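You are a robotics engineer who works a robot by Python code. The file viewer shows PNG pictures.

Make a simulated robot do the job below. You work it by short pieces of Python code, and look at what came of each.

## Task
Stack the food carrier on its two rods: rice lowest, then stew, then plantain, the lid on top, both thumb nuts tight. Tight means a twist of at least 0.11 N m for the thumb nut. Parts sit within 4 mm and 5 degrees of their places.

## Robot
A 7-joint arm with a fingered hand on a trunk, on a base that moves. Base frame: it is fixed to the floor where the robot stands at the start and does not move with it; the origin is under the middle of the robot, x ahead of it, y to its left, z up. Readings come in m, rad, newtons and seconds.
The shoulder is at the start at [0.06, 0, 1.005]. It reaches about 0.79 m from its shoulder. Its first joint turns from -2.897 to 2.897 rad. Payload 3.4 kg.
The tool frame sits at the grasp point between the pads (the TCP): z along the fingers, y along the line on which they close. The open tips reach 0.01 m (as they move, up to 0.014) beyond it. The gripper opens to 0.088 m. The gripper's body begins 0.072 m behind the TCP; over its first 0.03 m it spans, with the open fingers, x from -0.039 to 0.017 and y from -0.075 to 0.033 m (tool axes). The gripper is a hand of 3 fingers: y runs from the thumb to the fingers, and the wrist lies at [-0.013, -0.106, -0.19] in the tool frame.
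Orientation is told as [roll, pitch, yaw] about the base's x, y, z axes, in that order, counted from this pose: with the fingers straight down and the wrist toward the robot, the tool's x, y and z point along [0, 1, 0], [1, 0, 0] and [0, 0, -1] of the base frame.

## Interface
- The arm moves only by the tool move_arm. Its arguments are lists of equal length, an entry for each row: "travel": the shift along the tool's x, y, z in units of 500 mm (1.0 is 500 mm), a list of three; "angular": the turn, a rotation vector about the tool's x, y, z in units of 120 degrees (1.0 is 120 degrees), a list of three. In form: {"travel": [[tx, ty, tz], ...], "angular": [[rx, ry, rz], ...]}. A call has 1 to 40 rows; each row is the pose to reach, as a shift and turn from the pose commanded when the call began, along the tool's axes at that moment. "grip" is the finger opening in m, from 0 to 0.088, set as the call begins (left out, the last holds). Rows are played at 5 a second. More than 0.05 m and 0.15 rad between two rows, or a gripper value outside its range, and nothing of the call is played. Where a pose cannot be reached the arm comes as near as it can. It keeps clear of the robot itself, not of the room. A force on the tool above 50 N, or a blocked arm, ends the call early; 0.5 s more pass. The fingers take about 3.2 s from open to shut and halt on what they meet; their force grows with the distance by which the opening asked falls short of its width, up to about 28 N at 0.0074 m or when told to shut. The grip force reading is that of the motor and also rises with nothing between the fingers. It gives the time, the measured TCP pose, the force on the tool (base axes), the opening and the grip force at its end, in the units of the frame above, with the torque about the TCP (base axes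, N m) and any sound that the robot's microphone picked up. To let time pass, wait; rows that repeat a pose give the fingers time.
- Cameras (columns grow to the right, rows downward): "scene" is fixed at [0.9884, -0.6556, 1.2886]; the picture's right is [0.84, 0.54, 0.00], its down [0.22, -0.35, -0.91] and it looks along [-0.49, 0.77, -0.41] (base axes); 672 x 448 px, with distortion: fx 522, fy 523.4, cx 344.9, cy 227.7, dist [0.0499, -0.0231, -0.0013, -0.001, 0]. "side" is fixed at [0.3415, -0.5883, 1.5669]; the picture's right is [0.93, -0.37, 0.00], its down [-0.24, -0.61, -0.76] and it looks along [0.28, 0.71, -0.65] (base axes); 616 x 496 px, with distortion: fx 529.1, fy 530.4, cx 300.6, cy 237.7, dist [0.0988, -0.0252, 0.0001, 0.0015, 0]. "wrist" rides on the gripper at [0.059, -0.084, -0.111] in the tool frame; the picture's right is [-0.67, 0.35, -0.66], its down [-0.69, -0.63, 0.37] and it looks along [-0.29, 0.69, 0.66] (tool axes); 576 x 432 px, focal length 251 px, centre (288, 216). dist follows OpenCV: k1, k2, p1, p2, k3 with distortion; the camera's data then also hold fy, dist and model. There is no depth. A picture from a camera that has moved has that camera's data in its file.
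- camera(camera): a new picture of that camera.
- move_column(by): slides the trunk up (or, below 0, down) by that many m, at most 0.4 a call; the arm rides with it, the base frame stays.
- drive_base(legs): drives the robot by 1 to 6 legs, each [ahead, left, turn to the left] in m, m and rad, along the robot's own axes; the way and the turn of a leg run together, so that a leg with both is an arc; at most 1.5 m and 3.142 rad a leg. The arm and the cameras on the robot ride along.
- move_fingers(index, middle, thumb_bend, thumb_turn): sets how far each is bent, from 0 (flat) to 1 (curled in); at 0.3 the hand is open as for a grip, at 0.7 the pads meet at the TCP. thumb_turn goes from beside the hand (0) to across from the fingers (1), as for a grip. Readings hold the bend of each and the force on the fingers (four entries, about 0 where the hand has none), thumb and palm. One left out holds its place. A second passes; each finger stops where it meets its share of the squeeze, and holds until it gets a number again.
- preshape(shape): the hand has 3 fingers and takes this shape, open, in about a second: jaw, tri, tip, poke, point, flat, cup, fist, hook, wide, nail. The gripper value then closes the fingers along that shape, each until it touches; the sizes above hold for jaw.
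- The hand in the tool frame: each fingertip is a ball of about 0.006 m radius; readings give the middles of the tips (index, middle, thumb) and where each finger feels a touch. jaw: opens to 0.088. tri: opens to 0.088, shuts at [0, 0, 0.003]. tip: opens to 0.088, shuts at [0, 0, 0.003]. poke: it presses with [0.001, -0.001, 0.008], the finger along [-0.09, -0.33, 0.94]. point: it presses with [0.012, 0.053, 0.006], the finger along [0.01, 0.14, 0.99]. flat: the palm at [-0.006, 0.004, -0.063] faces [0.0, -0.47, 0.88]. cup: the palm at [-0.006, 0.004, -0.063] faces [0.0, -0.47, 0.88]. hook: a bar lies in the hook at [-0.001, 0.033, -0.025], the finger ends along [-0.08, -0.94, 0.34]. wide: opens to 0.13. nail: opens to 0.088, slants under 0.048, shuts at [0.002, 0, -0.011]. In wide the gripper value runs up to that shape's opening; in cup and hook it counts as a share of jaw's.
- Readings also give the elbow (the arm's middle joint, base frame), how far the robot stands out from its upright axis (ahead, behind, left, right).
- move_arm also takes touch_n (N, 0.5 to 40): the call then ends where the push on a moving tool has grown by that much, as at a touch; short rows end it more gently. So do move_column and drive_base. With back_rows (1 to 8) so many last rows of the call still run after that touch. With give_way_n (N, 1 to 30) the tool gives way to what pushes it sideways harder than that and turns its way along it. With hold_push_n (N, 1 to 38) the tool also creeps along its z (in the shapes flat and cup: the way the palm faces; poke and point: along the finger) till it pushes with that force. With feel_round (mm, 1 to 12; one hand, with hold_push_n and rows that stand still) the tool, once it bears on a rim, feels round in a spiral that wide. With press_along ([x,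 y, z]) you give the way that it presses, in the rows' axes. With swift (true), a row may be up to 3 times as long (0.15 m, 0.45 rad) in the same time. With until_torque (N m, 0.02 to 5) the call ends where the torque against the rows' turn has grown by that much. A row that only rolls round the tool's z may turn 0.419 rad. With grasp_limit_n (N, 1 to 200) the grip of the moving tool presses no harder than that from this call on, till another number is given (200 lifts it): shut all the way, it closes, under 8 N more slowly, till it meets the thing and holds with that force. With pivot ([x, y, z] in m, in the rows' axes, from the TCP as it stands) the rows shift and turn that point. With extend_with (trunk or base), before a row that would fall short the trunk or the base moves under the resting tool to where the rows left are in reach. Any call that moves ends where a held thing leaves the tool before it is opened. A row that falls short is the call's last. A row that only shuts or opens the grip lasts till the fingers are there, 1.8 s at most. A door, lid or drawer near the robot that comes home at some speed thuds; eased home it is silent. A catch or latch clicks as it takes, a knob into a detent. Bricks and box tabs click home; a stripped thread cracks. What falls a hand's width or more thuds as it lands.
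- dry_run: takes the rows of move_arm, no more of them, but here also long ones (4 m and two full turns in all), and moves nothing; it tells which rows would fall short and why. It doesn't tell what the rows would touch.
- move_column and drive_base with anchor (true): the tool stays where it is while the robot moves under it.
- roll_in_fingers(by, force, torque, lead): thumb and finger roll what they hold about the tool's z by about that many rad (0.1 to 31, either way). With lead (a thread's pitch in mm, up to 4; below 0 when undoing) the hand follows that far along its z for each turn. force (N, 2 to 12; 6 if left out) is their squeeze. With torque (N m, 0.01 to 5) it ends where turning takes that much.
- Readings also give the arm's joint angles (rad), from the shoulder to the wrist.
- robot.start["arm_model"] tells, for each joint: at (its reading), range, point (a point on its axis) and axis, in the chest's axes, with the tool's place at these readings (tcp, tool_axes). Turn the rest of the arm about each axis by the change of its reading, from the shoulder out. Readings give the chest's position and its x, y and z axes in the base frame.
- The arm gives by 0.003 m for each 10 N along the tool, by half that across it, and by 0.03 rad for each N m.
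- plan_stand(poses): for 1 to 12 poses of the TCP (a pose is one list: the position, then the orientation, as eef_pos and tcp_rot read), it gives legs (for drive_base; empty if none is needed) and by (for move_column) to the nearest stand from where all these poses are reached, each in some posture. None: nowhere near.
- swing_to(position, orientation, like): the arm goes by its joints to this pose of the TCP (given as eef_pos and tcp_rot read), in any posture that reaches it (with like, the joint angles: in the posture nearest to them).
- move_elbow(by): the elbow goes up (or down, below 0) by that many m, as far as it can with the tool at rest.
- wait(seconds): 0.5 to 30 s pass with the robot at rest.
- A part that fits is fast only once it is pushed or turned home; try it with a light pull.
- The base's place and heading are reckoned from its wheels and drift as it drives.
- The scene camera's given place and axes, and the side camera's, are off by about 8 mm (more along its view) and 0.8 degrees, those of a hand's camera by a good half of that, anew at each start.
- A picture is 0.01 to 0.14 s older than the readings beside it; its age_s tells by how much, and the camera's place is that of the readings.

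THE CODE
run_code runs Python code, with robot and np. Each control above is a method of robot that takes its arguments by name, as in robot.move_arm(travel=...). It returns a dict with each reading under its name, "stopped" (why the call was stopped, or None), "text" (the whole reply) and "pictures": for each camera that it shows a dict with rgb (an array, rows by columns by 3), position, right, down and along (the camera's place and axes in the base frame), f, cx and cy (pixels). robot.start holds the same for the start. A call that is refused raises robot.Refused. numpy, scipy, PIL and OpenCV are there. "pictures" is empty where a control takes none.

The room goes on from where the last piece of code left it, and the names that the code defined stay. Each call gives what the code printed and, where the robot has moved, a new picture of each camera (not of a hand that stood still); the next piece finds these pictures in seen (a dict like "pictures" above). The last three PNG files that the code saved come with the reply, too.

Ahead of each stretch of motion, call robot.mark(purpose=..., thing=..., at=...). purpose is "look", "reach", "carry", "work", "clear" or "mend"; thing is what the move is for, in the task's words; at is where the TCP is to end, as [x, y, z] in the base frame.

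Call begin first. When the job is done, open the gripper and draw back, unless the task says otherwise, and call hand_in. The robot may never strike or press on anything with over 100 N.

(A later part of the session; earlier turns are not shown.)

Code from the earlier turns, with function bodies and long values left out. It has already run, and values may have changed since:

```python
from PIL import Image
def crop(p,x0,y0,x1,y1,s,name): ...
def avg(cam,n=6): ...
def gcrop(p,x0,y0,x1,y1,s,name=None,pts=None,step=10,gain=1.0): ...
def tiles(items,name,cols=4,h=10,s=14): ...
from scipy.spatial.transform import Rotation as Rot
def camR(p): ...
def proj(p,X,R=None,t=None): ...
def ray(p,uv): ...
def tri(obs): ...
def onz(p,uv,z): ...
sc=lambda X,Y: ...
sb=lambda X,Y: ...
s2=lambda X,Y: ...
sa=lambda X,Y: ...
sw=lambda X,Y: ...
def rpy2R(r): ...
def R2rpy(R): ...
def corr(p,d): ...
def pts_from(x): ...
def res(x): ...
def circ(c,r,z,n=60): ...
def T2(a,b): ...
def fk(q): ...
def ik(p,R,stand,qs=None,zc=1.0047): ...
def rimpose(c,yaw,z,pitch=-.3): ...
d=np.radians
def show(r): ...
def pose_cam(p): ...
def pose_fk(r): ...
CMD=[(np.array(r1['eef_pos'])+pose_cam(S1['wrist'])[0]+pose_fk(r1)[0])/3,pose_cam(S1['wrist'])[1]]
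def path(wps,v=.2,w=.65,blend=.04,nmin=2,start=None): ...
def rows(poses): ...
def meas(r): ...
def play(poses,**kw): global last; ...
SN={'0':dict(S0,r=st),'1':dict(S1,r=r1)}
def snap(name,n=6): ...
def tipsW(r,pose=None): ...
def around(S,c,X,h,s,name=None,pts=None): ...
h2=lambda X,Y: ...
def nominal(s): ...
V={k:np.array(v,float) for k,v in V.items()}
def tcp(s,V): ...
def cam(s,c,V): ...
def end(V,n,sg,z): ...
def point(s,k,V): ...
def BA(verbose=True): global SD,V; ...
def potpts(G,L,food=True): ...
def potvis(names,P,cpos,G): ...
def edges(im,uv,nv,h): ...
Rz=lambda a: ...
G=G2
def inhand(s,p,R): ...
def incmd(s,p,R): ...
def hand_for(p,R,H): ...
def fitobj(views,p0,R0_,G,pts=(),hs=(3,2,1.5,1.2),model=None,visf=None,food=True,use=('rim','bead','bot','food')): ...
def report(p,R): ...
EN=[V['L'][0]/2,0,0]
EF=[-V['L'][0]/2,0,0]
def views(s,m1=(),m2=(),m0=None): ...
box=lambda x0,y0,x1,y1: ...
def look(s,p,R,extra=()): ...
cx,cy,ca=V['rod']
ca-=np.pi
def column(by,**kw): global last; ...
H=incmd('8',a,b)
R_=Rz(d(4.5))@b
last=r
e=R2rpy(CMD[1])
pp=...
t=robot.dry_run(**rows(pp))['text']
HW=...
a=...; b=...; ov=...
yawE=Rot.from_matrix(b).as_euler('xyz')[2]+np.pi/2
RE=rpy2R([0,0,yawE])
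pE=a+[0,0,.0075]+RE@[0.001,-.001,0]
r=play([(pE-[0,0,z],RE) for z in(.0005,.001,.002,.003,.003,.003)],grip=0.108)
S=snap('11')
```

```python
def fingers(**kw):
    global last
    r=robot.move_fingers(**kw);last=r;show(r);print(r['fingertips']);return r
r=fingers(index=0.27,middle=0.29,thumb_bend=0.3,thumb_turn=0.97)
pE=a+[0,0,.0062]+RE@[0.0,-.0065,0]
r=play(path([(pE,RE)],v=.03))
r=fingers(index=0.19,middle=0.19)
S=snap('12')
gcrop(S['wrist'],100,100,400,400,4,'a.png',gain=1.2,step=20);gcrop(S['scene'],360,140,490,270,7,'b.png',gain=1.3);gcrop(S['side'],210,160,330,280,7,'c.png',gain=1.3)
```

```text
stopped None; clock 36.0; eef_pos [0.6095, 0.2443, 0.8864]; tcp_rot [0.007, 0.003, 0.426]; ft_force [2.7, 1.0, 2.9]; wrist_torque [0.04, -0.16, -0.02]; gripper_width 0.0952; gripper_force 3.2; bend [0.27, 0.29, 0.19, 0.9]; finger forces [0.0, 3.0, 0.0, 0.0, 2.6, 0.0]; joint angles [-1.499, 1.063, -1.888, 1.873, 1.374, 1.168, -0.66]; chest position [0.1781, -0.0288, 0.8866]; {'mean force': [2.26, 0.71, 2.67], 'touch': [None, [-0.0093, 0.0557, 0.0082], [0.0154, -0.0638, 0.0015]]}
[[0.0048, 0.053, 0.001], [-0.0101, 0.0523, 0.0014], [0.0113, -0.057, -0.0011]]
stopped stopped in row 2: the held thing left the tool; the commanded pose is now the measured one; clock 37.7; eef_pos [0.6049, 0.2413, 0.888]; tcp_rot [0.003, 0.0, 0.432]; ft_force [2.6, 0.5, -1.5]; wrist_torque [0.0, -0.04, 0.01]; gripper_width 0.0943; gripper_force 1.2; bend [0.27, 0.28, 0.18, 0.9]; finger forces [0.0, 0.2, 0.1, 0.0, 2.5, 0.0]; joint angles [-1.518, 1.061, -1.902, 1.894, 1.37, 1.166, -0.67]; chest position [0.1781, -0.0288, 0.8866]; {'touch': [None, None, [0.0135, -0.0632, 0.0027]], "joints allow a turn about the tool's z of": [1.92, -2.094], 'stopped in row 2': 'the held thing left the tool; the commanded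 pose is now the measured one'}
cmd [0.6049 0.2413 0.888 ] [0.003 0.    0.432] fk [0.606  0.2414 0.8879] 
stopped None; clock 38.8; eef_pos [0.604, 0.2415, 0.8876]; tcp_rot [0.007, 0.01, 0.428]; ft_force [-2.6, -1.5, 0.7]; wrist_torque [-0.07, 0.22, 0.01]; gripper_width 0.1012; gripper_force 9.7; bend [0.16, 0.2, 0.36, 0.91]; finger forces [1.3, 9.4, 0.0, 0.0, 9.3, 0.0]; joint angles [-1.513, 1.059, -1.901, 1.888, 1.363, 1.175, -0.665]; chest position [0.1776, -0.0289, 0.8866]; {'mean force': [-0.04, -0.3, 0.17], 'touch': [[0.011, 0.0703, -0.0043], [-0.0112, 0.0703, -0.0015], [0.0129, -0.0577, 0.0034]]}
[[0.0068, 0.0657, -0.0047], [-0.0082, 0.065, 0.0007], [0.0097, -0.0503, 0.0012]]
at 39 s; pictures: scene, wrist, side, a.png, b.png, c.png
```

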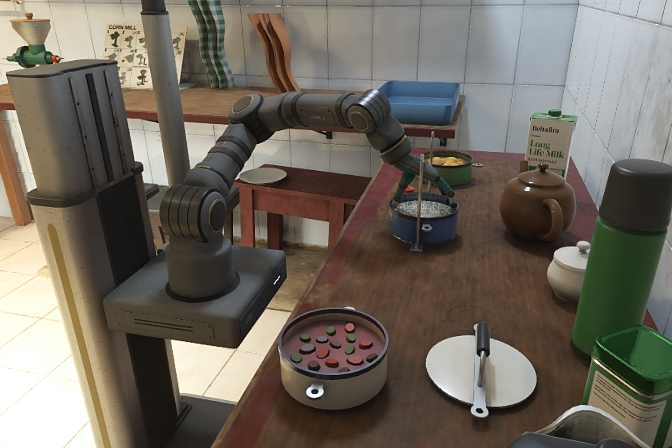

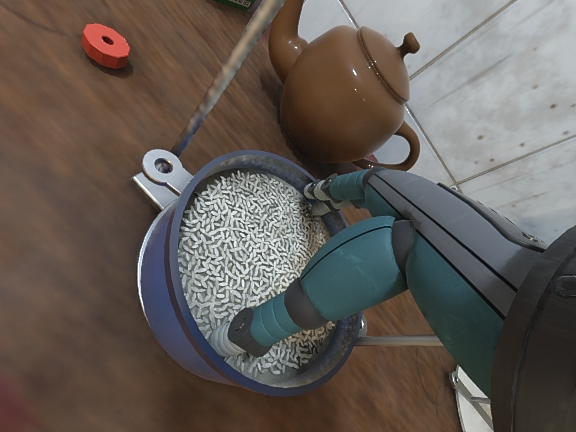

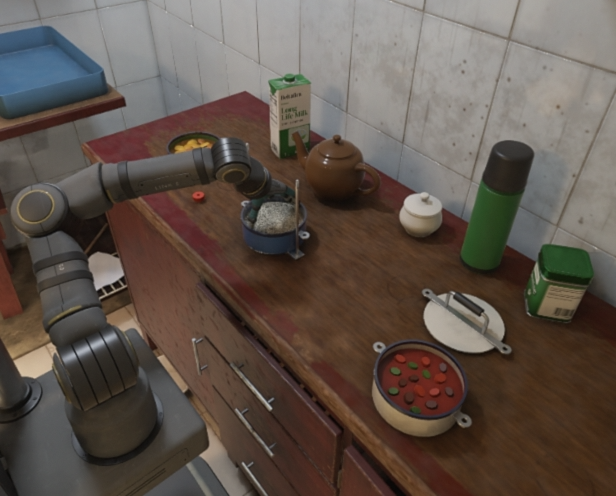

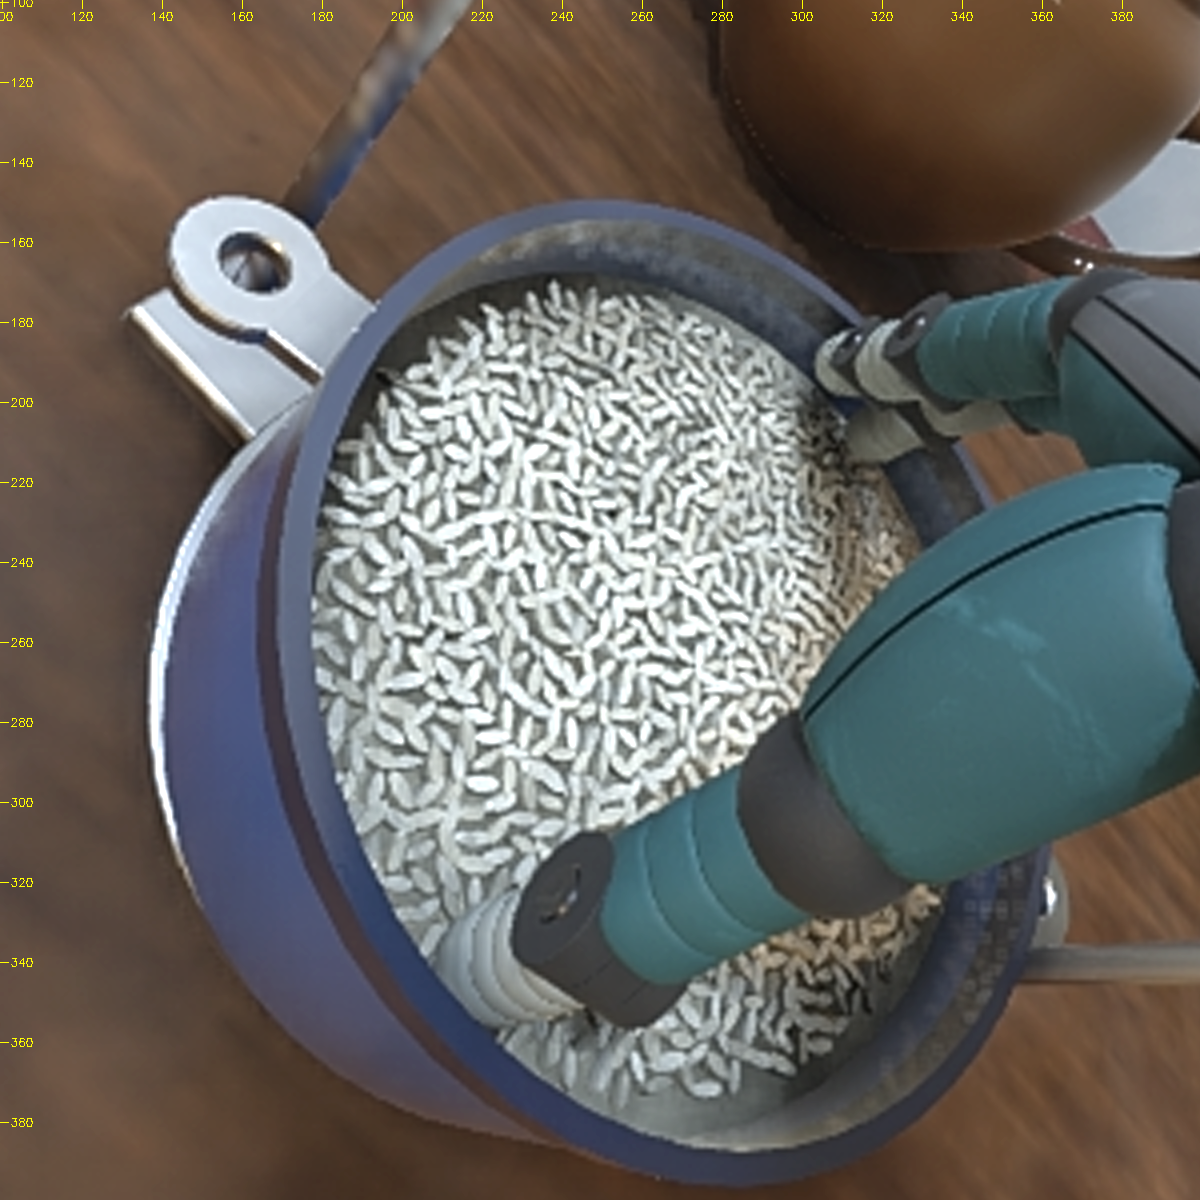

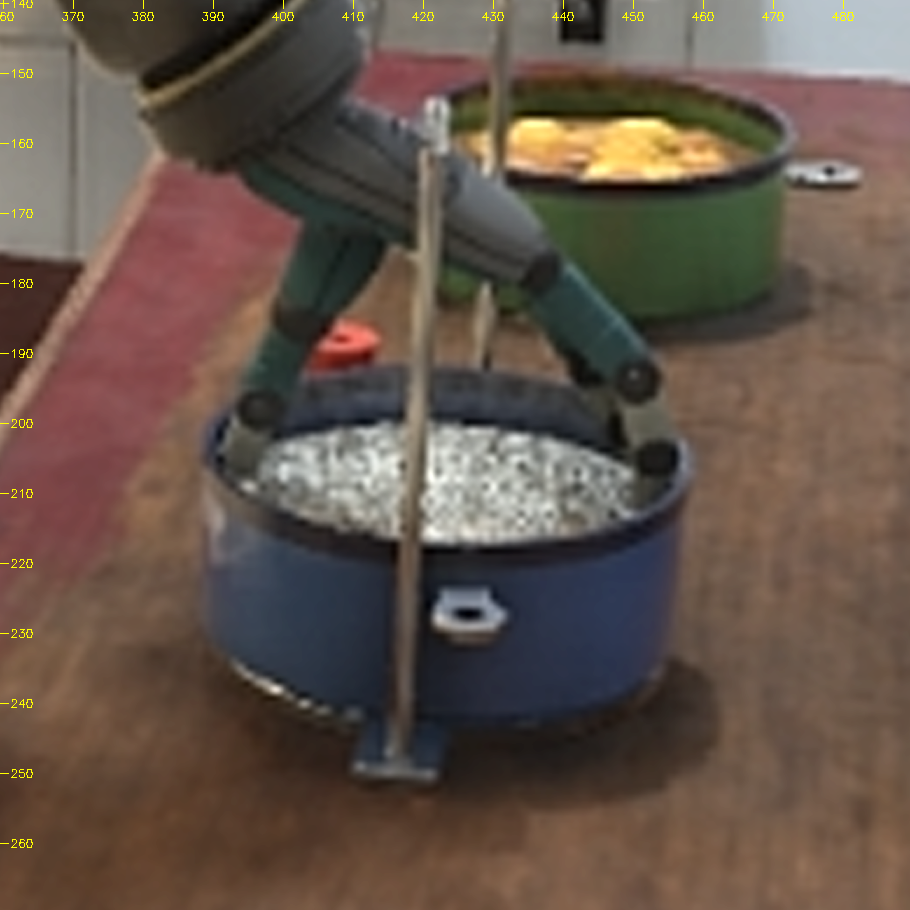

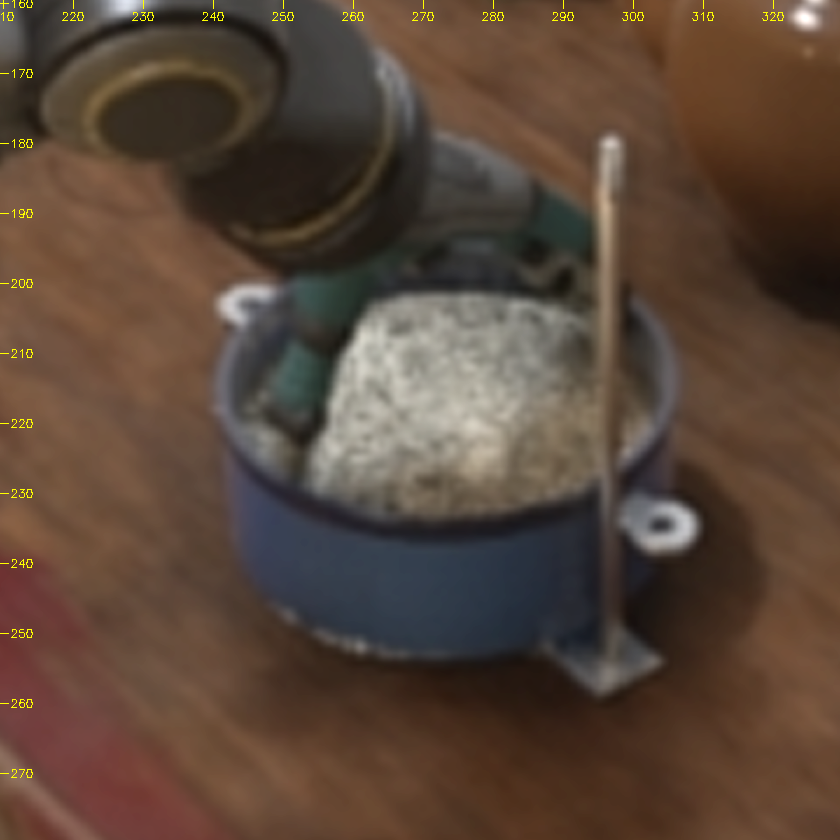

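```python
r=fingers(index=0.175,middle=0.165)
S=snap('13')
robot.mark(purpose='carry',thing='rice pot',at=[cx,cy,1.036])
r=play(path([(CMD[0]+[0,0,.02],CMD[1])],v=.04));print(r['fingertips'])
S=snap('14')
Image.fromarray(np.hstack([gcrop(SN[s]['wrist'],120,130,380,400,2.5,gain=1.2,step=20) for s in('13','14')])).save('a.png');gcrop(S['scene'],360,140,490,270,7,'b.png',gain=1.3);gcrop(S['side'],210,160,330,280,7,'c.png',gain=1.3)
```

```text
stopped None; clock 39.7; eef_pos [0.6044, 0.2416, 0.8877]; tcp_rot [0.006, 0.009, 0.428]; ft_force [-1.0, -0.3, -0.8]; wrist_torque [-0.09, 0.29, 0.02]; gripper_width 0.1002; gripper_force 9.6; bend [0.17, 0.18, 0.35, 0.91]; finger forces [0.0, 10.2, 0.0, 0.0, 8.9, 0.1]; joint angles [-1.515, 1.059, -1.901, 1.888, 1.363, 1.175, -0.665]; chest position [0.1778, -0.0288, 0.8866]; {'mean force': [-0.82, -0.65, 0.0], 'touch': [None, [-0.009, 0.0721, -0.0016], [0.0125, -0.0568, 0.003]]}
[[0.0071, 0.0649, -0.0061], [-0.0059, 0.0657, 0.0004], [0.009, -0.05, 0.0003]]
stopped stopped in row 6: the held thing left the tool; the commanded pose is now the measured one; clock 41.2; eef_pos [0.6042, 0.2417, 0.9084]; tcp_rot [0.005, 0.002, 0.43]; ft_force [-0.1, 0.7, 0.7]; wrist_torque [0.03, -0.02, 0.02]; gripper_width 0.1106; gripper_force 0.0; bend [0.17, 0.16, 0.19, 0.91]; finger forces [0.2, 0.0, 0.0, 0.0, 0.0, 0.0]; joint angles [-1.51, 1.038, -1.936, 1.843, 1.328, 1.204, -0.639]; chest position [0.1779, -0.0288, 0.8866]; {"joints allow a turn about the tool's z of": [1.92, -1.92], 'stopped in row 6': 'the held thing left the tool; the commanded pose is now the measured one'}
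cmd [0.6042 0.2417 0.9084] [0.005 0.002 0.43 ] fk [0.6055 0.2416 0.9088] 
[[0.0071, 0.0649, -0.0061], [-0.009, 0.0706, -0.0024], [0.0113, -0.0615, -0.0034]]
at 41 s; pictures: scene, wrist, side, a.png, b.png, c.png
```

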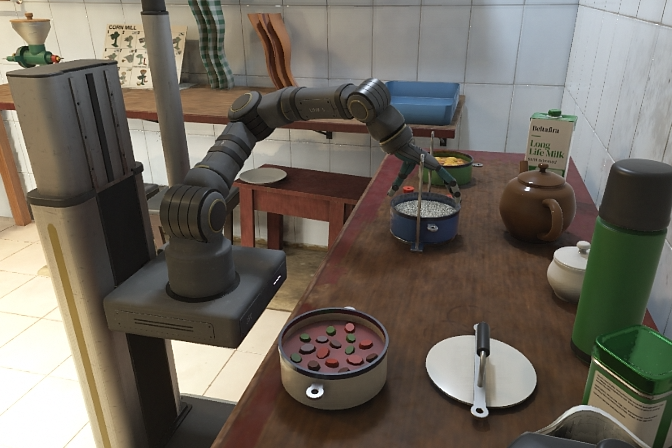

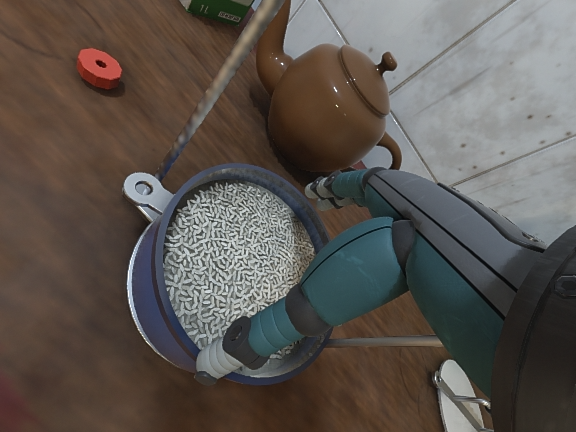

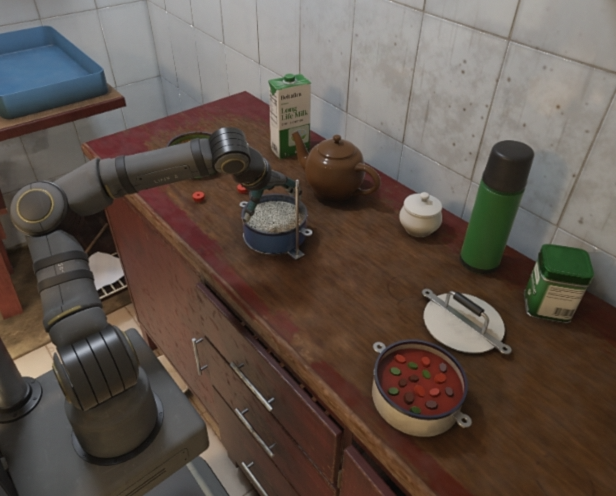

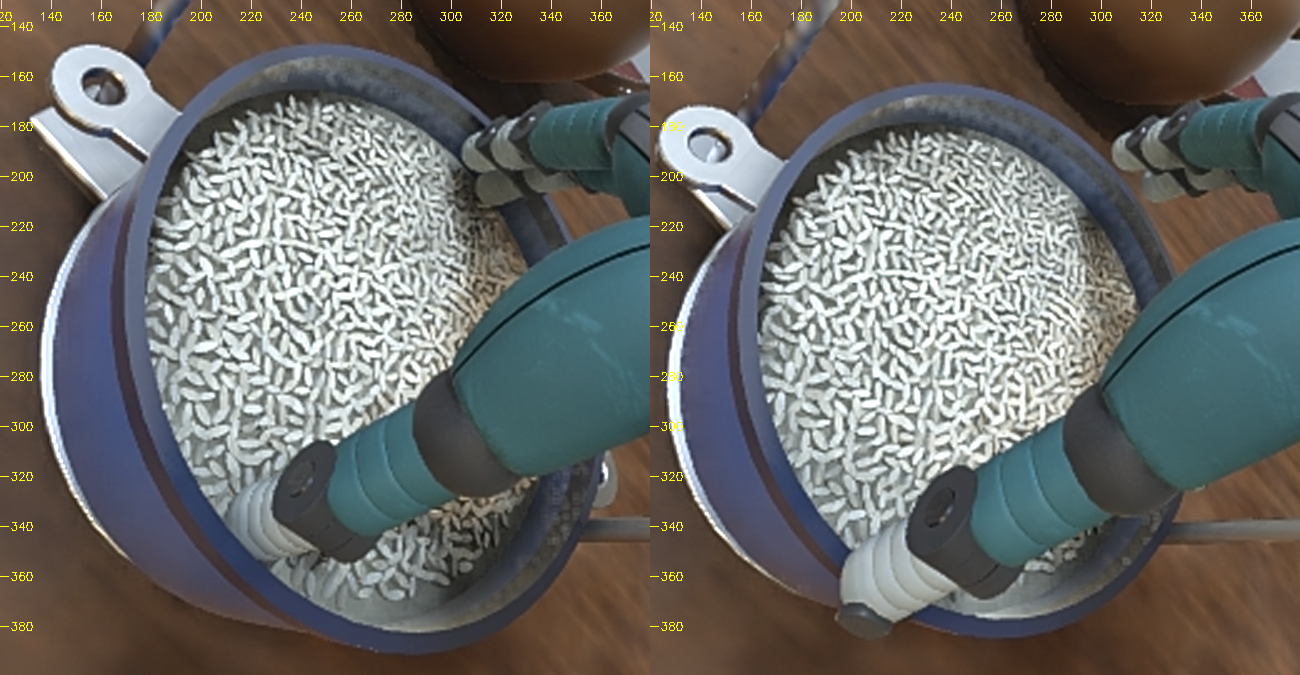

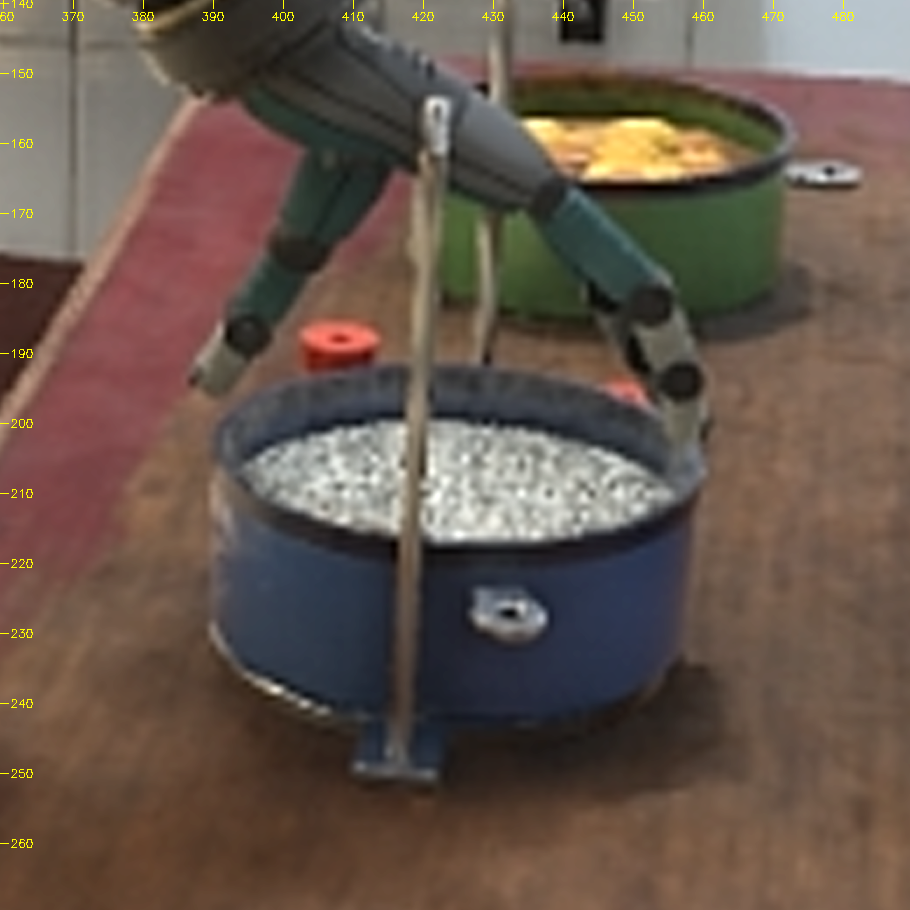

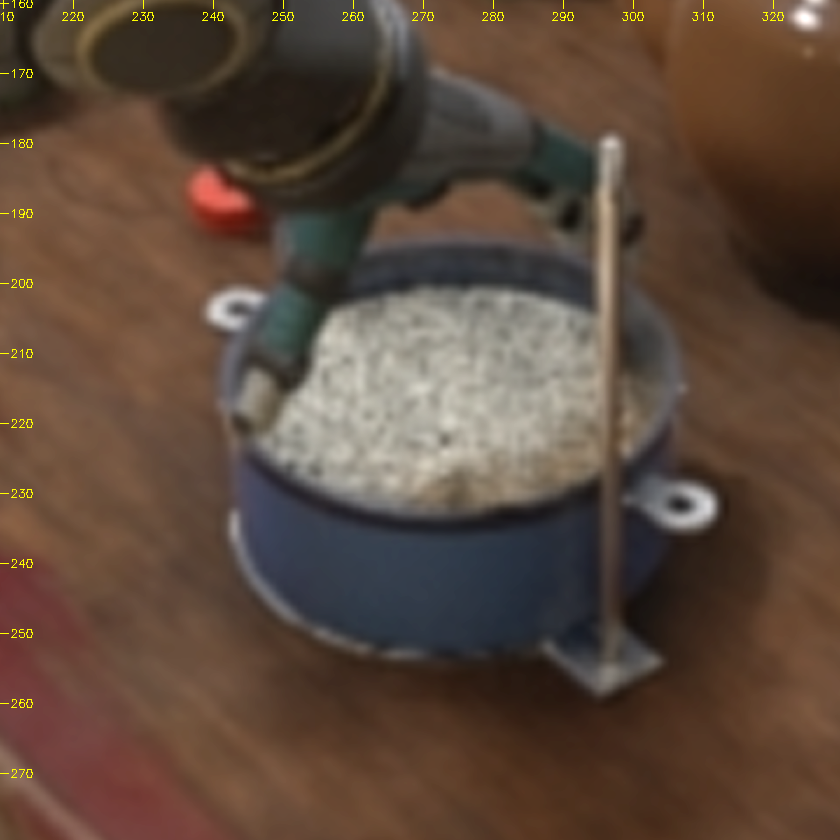

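```python
robot.mark(purpose='mend',thing='rice pot',at=[cx,cy,.878])
r=robot.preshape(shape='wide');show(r);print(r['fingertips']);last=r
S=snap('15')
gcrop(S['scene'],365,130,485,240,9,'a.png',gain=1.4,pts=proj(cam('15','scene',V),[point('15','tip%d'%i,V) for i in range(3)]))
gcrop(S['wrist'],100,130,420,432,3.5,'b.png',gain=1.2,step=20)
a,b,ov=fitobj(views('15',[box(380,150,405,199),box(440,150,470,205),box(415,150,424,250)],[box(235,170,264,222),box(280,170,311,202),box(293,170,301,260)],[HW,box(180,340,270,400)]),[cx+.002,cy-.003,.882],Rz(ca+d(20)),G,hs=(6,4,3,2,1.5,1.2),pts=[(0,EF,(143,187.5),1),(1,EN,(432.3,227.0),3),(2,EN,(306.8,231.7),3),(2,EF,(243.5,203.7),3)])
print(tcp('15',V)[0])
```

```text
stopped None; clock 42.1; eef_pos [0.6039, 0.2419, 0.9083]; tcp_rot [0.005, 0.002, 0.43]; ft_force [0.4, -0.1, 0.9]; wrist_torque [-0.03, -0.01, 0.01]; gripper_width 0.1279; gripper_force 0.0; bend [0.13, 0.15, 0.0, 1.0]; finger forces [0.0, 0.1, 0.1, 0.0, 0.0, 0.0]; joint angles [-1.511, 1.038, -1.937, 1.845, 1.328, 1.204, -0.639]; chest position [0.1778, -0.0288, 0.8866]; {}
[[0.0056, 0.0707, -0.0107], [-0.009, 0.0708, -0.0102], [-0.0001, -0.0708, -0.0115]]
n [82, 127, 96] med 0.27 p [0.6108 0.2472 0.8829] rpy deg [ -0.11  -0.07 -55.76] pt res [[0.82, 0.38], [0.13, -0.17], [-0.11, -0.33], [0.01, -0.33]]
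[0.6039 0.2417 0.9092]
at 42 s; pictures: scene, wrist, side, a.png, b.png
```

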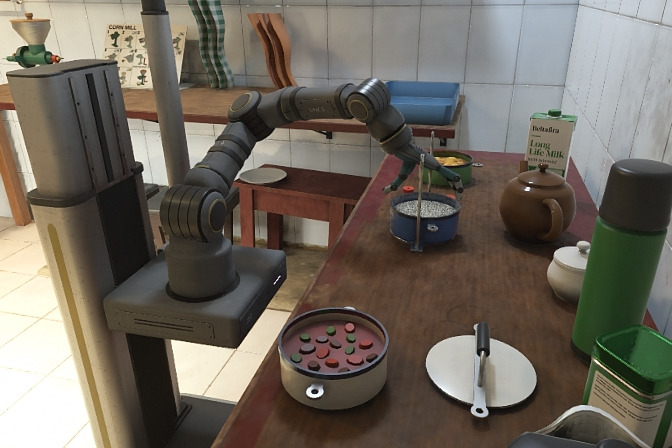

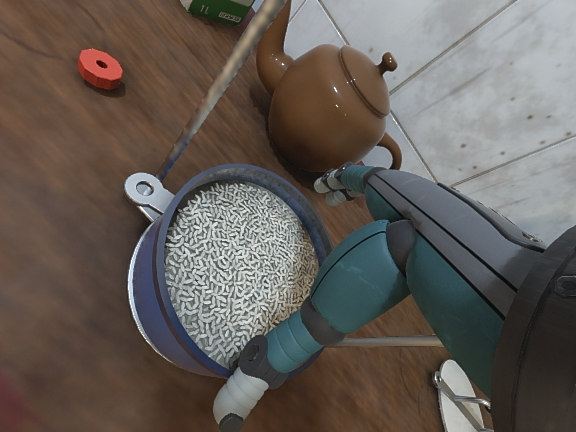

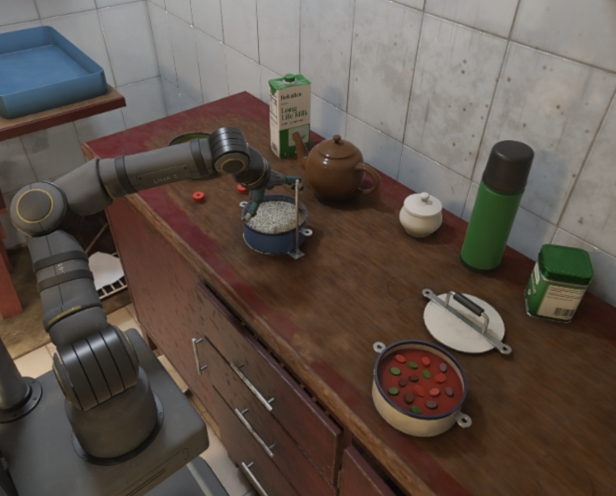

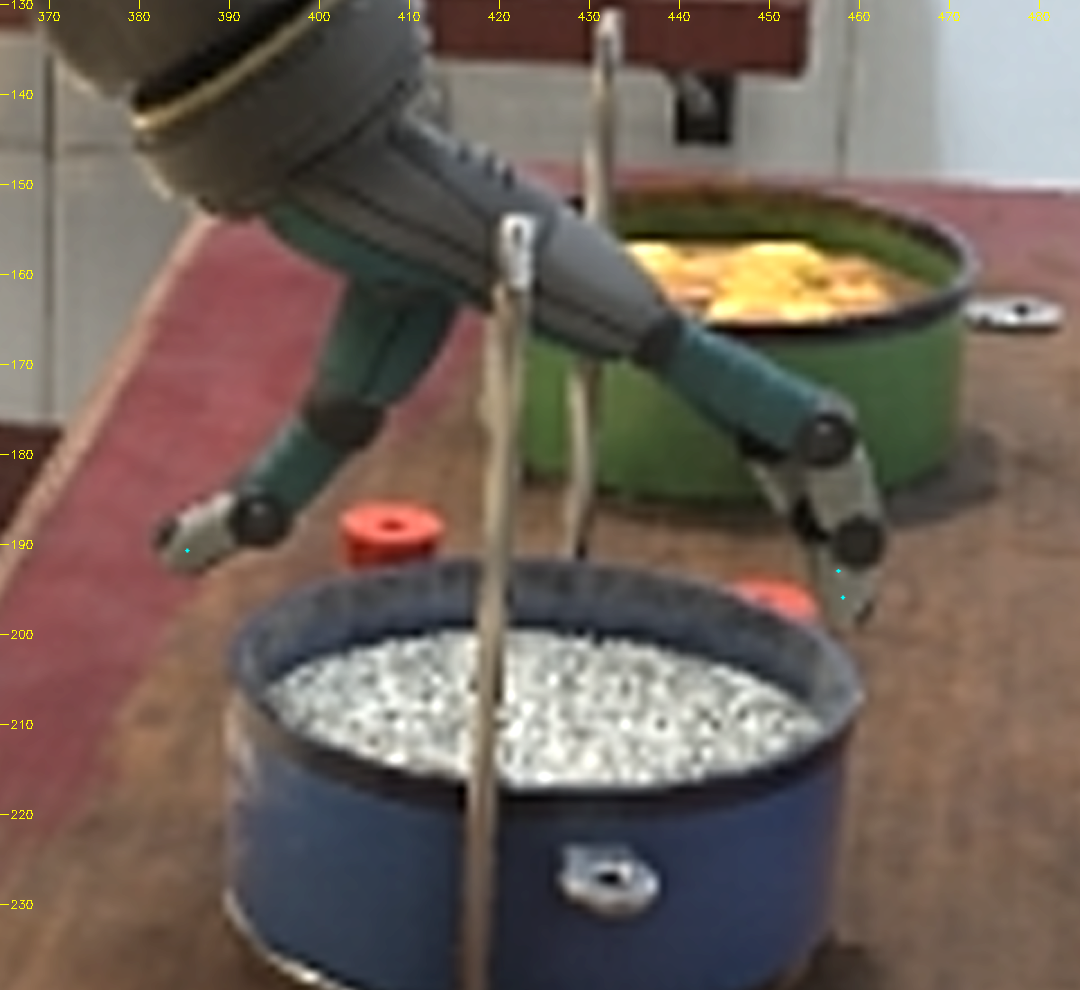

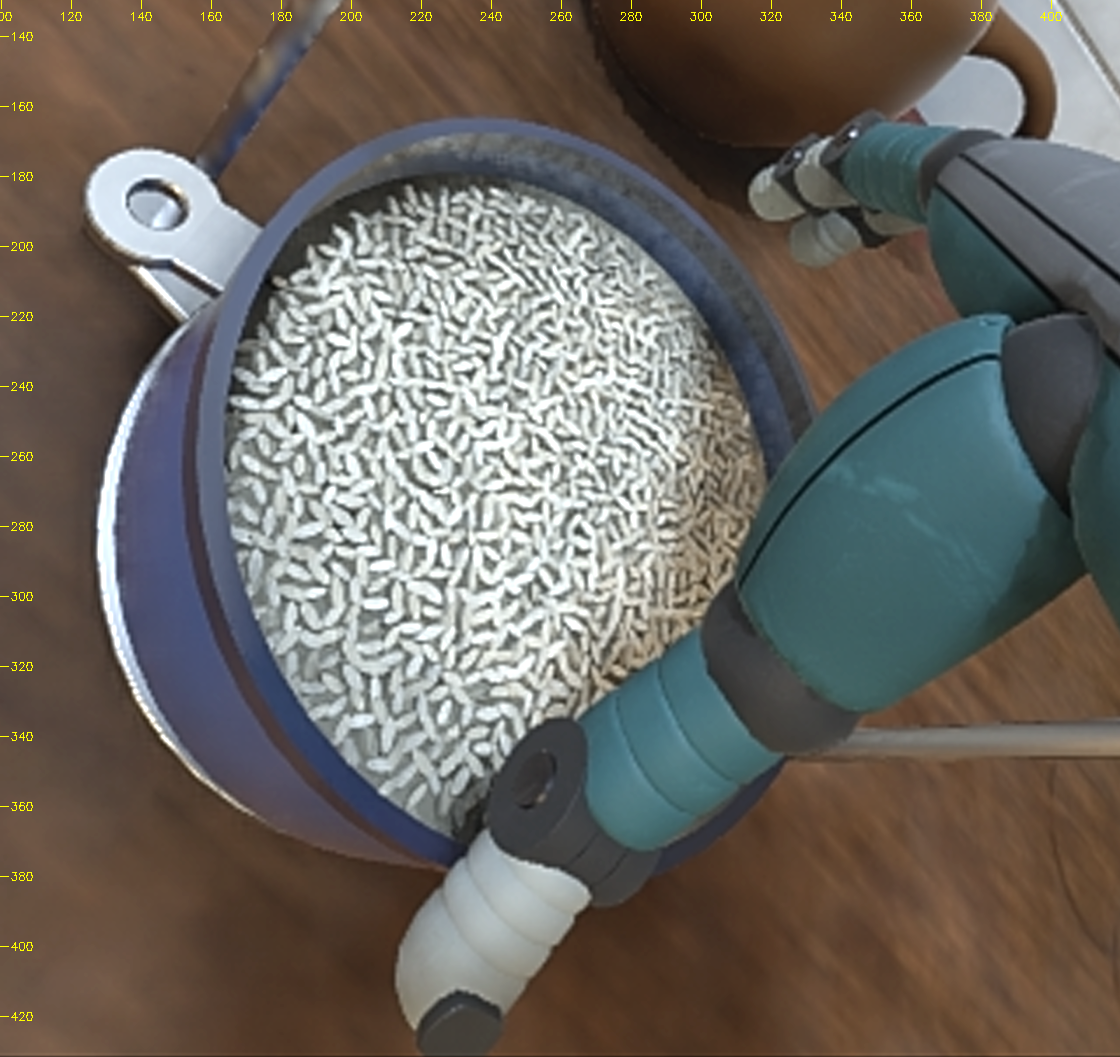

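```python
yawE=Rot.from_matrix(b).as_euler('xyz')[2]+np.pi/2-d(5);RE=rpy2R([0,0,yawE]);RE2=rpy2R([0,.045,yawE])
pE=a+[0,0,.0055]+RE@[0.001,-.0015,0];pE2=a+[0,0,.001]+RE@[0.001,-.008,0]
r=play(path([(pE+[0,0,.02],RE)],v=.01,nmin=5)[-5:],grip=0.098);print(r['fingertips'])
r=play(path([(pE,RE)],v=.04),touch_n=5);print(r['fingertips'])
if r['stopped'] is None:
    pp=[(pE+(pE2-pE)*t,rpy2R([0,.045*t,yawE])) for t in(.1,.3,.55,.8,1,1,1)]
    r=play(pp,grip=0.13);print(r['fingertips'])
S=snap('16')
gcrop(S['wrist'],100,100,400,432,3.5,'a.png',gain=1.2,step=20);gcrop(S['scene'],365,150,485,260,9,'b.png',gain=1.4);gcrop(S['side'],210,160,330,280,7,'c.png',gain=1.3)
```

```text
stopped None; clock 43.7; eef_pos [0.6085, 0.2462, 0.9083]; tcp_rot [0.001, 0.002, 0.509]; ft_force [-0.5, -0.2, 0.5]; wrist_torque [-0.02, 0.02, 0.0]; gripper_width 0.098; gripper_force 0.1; bend [0.28, 0.27, 0.14, 0.97]; finger forces [0.1, 0.1, 0.1, 0.0, 0.1, 0.0]; joint angles [-1.484, 1.0, -1.901, 1.813, 1.342, 1.204, -0.716]; chest position [0.1779, -0.0288, 0.8866]; {"joints allow a turn about the tool's z of": [1.92, -1.92]}
cmd [0.609  0.2473 0.9084] [0.     0.     0.5103] fk [0.6101 0.2471 0.909 ] 
[[0.0055, 0.0546, -0.0004], [-0.0094, 0.0538, 0.0009], [-0.0001, -0.0556, -0.0012]]
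stopped None; clock 45.5; eef_pos [0.6091, 0.2466, 0.8874]; tcp_rot [0.001, 0.002, 0.509]; ft_force [-0.1, -0.7, 0.2]; wrist_torque [-0.01, -0.04, 0.01]; gripper_width 0.0973; gripper_force 0.1; bend [0.28, 0.27, 0.17, 0.97]; finger forces [0.0, 0.0, 0.0, 0.0, 0.0, 0.0]; joint angles [-1.494, 1.011, -1.862, 1.866, 1.374, 1.157, -0.749]; chest position [0.1779, -0.0288, 0.8866]; {"joints allow a turn about the tool's z of": [1.92, -1.92]}
cmd [0.609  0.2473 0.8884] [0.     0.     0.5103] fk [0.6104 0.2461 0.8874] 
[[0.0055, 0.0546, -0.0004], [-0.009, 0.0551, 0.0008], [0.0003, -0.0551, -0.0011]]
stopped None; clock 47.4; eef_pos [0.6048, 0.2431, 0.8855]; tcp_rot [0.003, 0.032, 0.509]; ft_force [0.5, 0.3, 3.6]; wrist_torque [0.16, -0.4, -0.01]; gripper_width 0.1251; gripper_force 0.1; bend [0.18, 0.2, 0.31, 1.0]; finger forces [15.1, 25.6, 0.0, 0.0, 40.3, 0.1]; joint angles [-1.494, 1.009, -1.862, 1.862, 1.351, 1.178, -0.738]; chest position [0.1776, -0.0289, 0.8866]; {'mean force': [0.99, 0.65, 2.91], 'touch': [[0.0068, 0.0706, -0.012], [-0.0095, 0.071, -0.0116], [-0.0065, -0.0582, -0.0005]], "joints allow a turn about the tool's z of": [1.92, -1.92]}
cmd [0.6033 0.2441 0.8839] [0.     0.045  0.5103] fk [0.6055 0.2443 0.8857] 
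[[0.0035, 0.0661, -0.0092], [-0.0107, 0.0645, -0.0091], [-0.0101, -0.0501, -0.0026]]
at 47 s; pictures: scene, wrist, side, a.png, b.png, c.png
```

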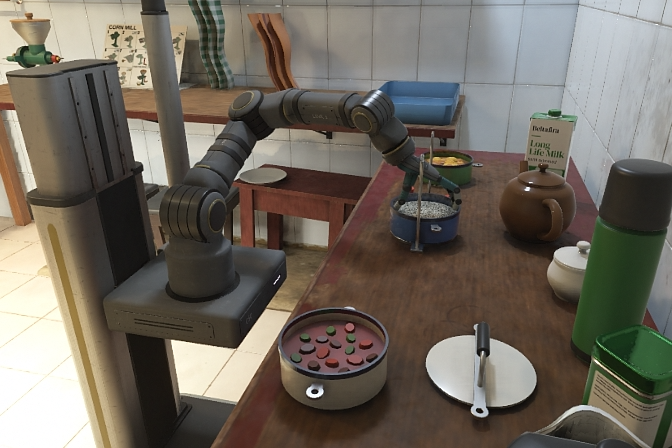

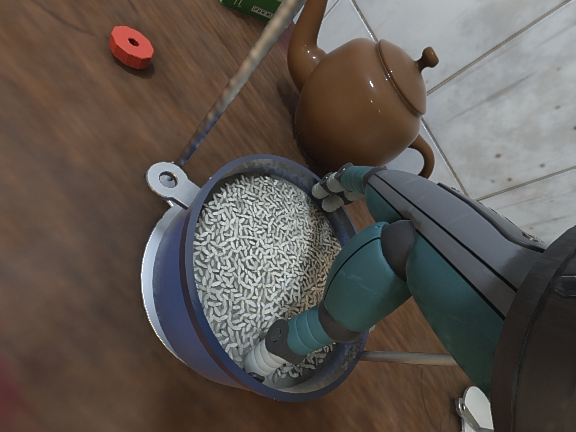

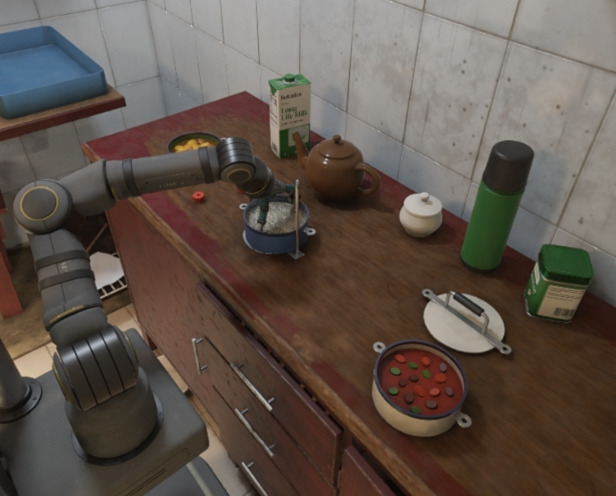

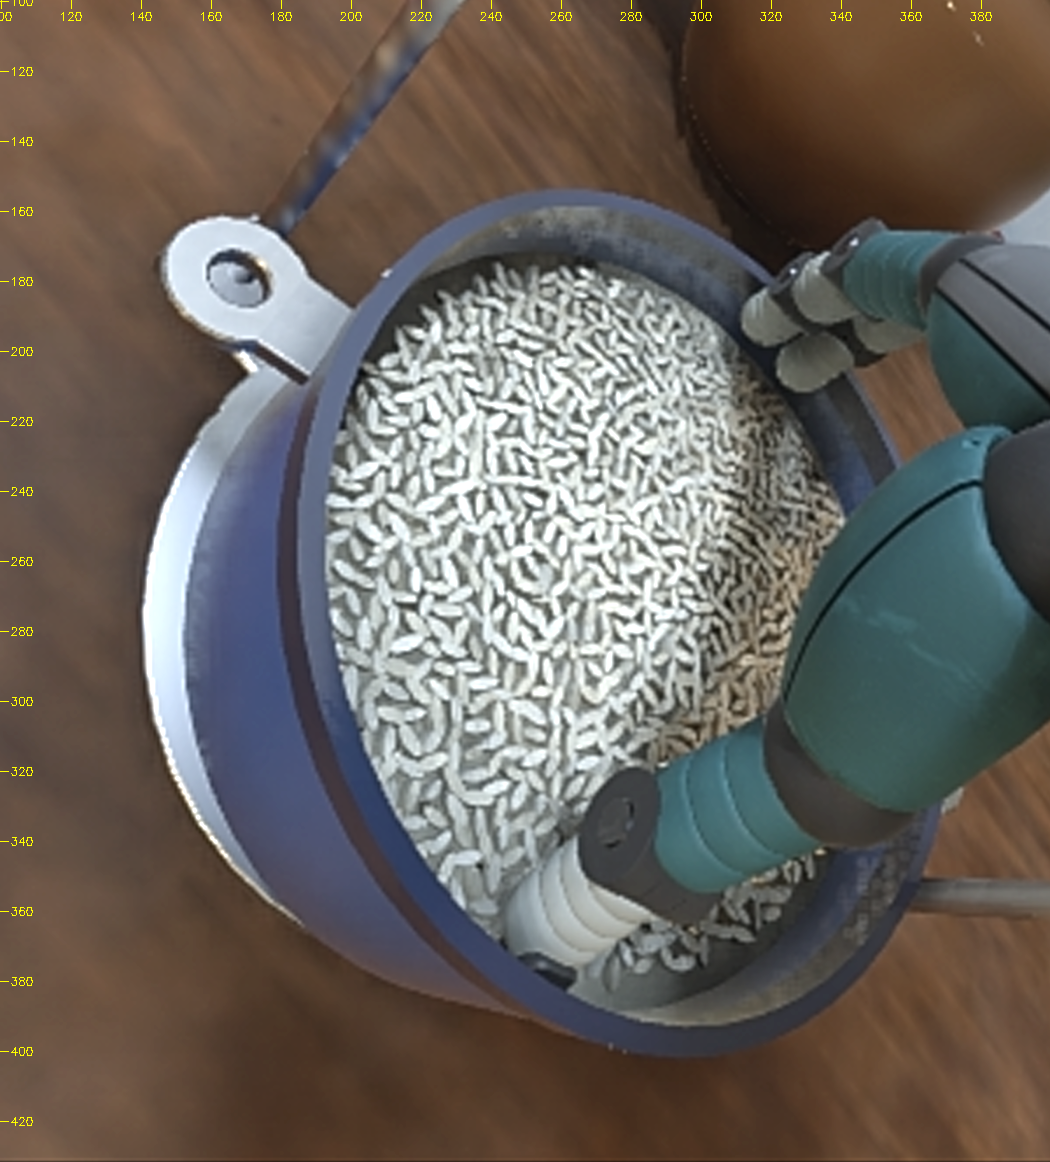

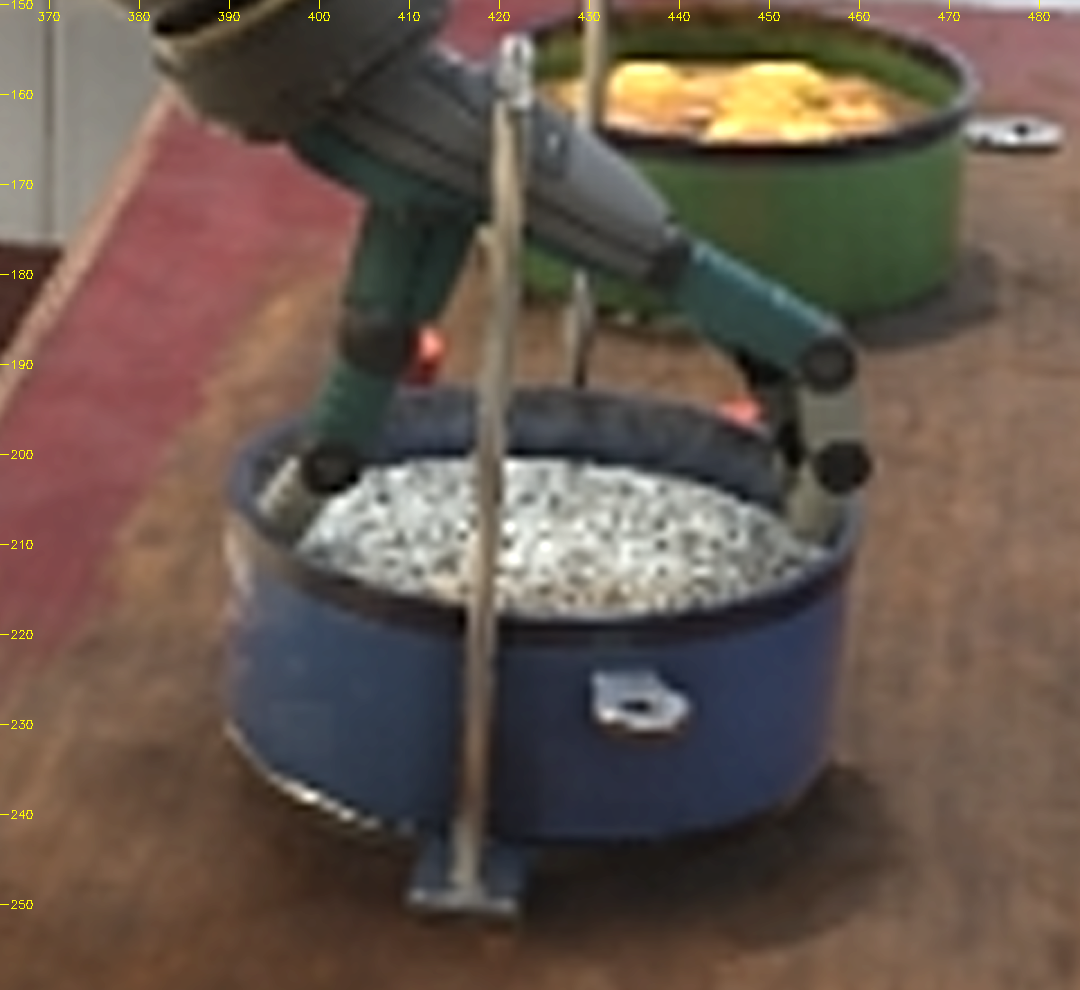

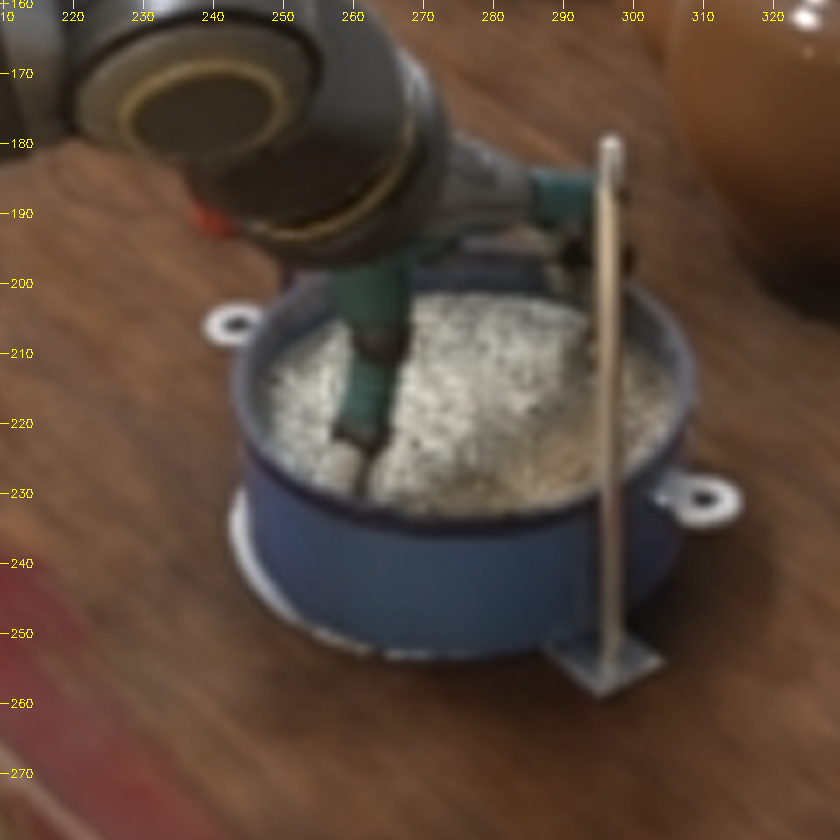

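```python
HW2=np.array([(372,160),(340,160),(308,183),(310,200),(322,215),(345,215),(322,270),(316,300),(265,318),(242,355),(242,380),(266,386),(305,368),(350,345),(405,295),(470,400),(490,432),(576,432),(576,220)],np.int32)
a,b,ov=fitobj(views('16',[box(390,150,408,212),box(448,150,470,212),box(415,150,424,250)],[box(255,170,270,231),box(285,170,311,206),box(293,170,301,260)],[HW2]),[cx+.004,cy-.006,.882],Rz(ca+d(22)),G,hs=(6,4,3,2,1.5,1.2),pts=[(0,EF,(168,179),2),(1,EN,(435.4,228.0),3),(2,EN,(310.5,230.7),3),(2,EF,(243.5,205.8),3)])
print(inhand('16',a,b))
r=play([tuple(CMD)]*2,grip=0.112);print(r['fingertips'])
RE2=rpy2R([0,.035,yawE]);pE=np.r_[a[:2],.8838]+RE@[0.003,-.0045,0]
r=play(path([(pE,RE2)],v=.01),touch_n=6);print(r['fingertips'])
S=snap('17')
gcrop(S['wrist'],100,100,400,432,3.5,'a.png',gain=1.2,step=20);gcrop(S['scene'],365,150,485,260,9,'b.png',gain=1.4)
```

```text
n [99, 100, 114] med 0.26 p [0.6136 0.2421 0.8832] rpy deg [ -1.43   0.04 -51.48] pt res [[-0.02, -0.41], [0.65, -0.06], [-0.02, 0.16], [0.16, -0.12]]
(array([-0.0055,  0.0069,  0.002 ]), array([[-0.9868,  0.1618,  0.0053],
       [ 0.1617,  0.9868, -0.0071],
       [-0.0064, -0.0062, -1.    ]]))
stopped stopped in row 2: the held thing left the tool; the commanded pose is now the measured one; clock 49.2; eef_pos [0.6062, 0.245, 0.8837]; tcp_rot [-0.002, 0.025, 0.511]; ft_force [2.9, 1.9, 2.1]; wrist_torque [0.21, -0.46, 0.03]; gripper_width 0.1159; gripper_force 0.1; bend [0.22, 0.25, 0.15, 1.0]; finger forces [0.0, 8.4, 0.0, 0.0, 11.6, 0.1]; joint angles [-1.494, 1.011, -1.861, 1.864, 1.354, 1.171, -0.74]; chest position [0.1781, -0.0287, 0.8866]; {'mean force': [0.98, -0.14, 2.97], 'touch': [None, [-0.0086, 0.0668, -0.0121], [0.0012, -0.0626, 0.0009]], "joints allow a turn about the tool's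 z of": [1.92, -1.92], 'stopped in row 2': 'the held thing left the tool; the commanded pose is now the measured one'}
cmd [0.6062 0.245  0.8837] [-0.002  0.025  0.511] fk [0.6072 0.2442 0.8849] 
[[0.0049, 0.0611, -0.0049], [-0.0089, 0.0585, -0.0018], [-0.0005, -0.0553, -0.0007]]
stopped None; clock 50.6; eef_pos [0.6054, 0.2425, 0.8856]; tcp_rot [0.004, 0.035, 0.514]; ft_force [0.6, 1.8, 2.0]; wrist_torque [0.2, -0.4, 0.13]; gripper_width 0.0987; gripper_force 0.0; bend [0.23, 0.25, 0.21, 0.87]; finger forces [4.5, 18.3, 0.0, 0.0, 23.7, 0.1]; joint angles [-1.482, 1.0, -1.857, 1.854, 1.347, 1.183, -0.744]; chest position [0.1777, -0.0287, 0.8866]; {'touch': [[0.0086, 0.0647, -0.0059], [-0.0089, 0.0659, -0.0114], [-0.002, -0.064, -0.002]], "joints allow a turn about the tool's z of": [1.92, -1.92]}
cmd [0.6082 0.2425 0.8838] [0.     0.035  0.5103] fk [0.6073 0.2427 0.8863] 
[[0.0054, 0.0606, -0.004], [-0.0083, 0.0573, -0.0021], [-0.0033, -0.0557, -0.0036]]
at 53 s; pictures: scene, wrist, side, a.png, b.png
```

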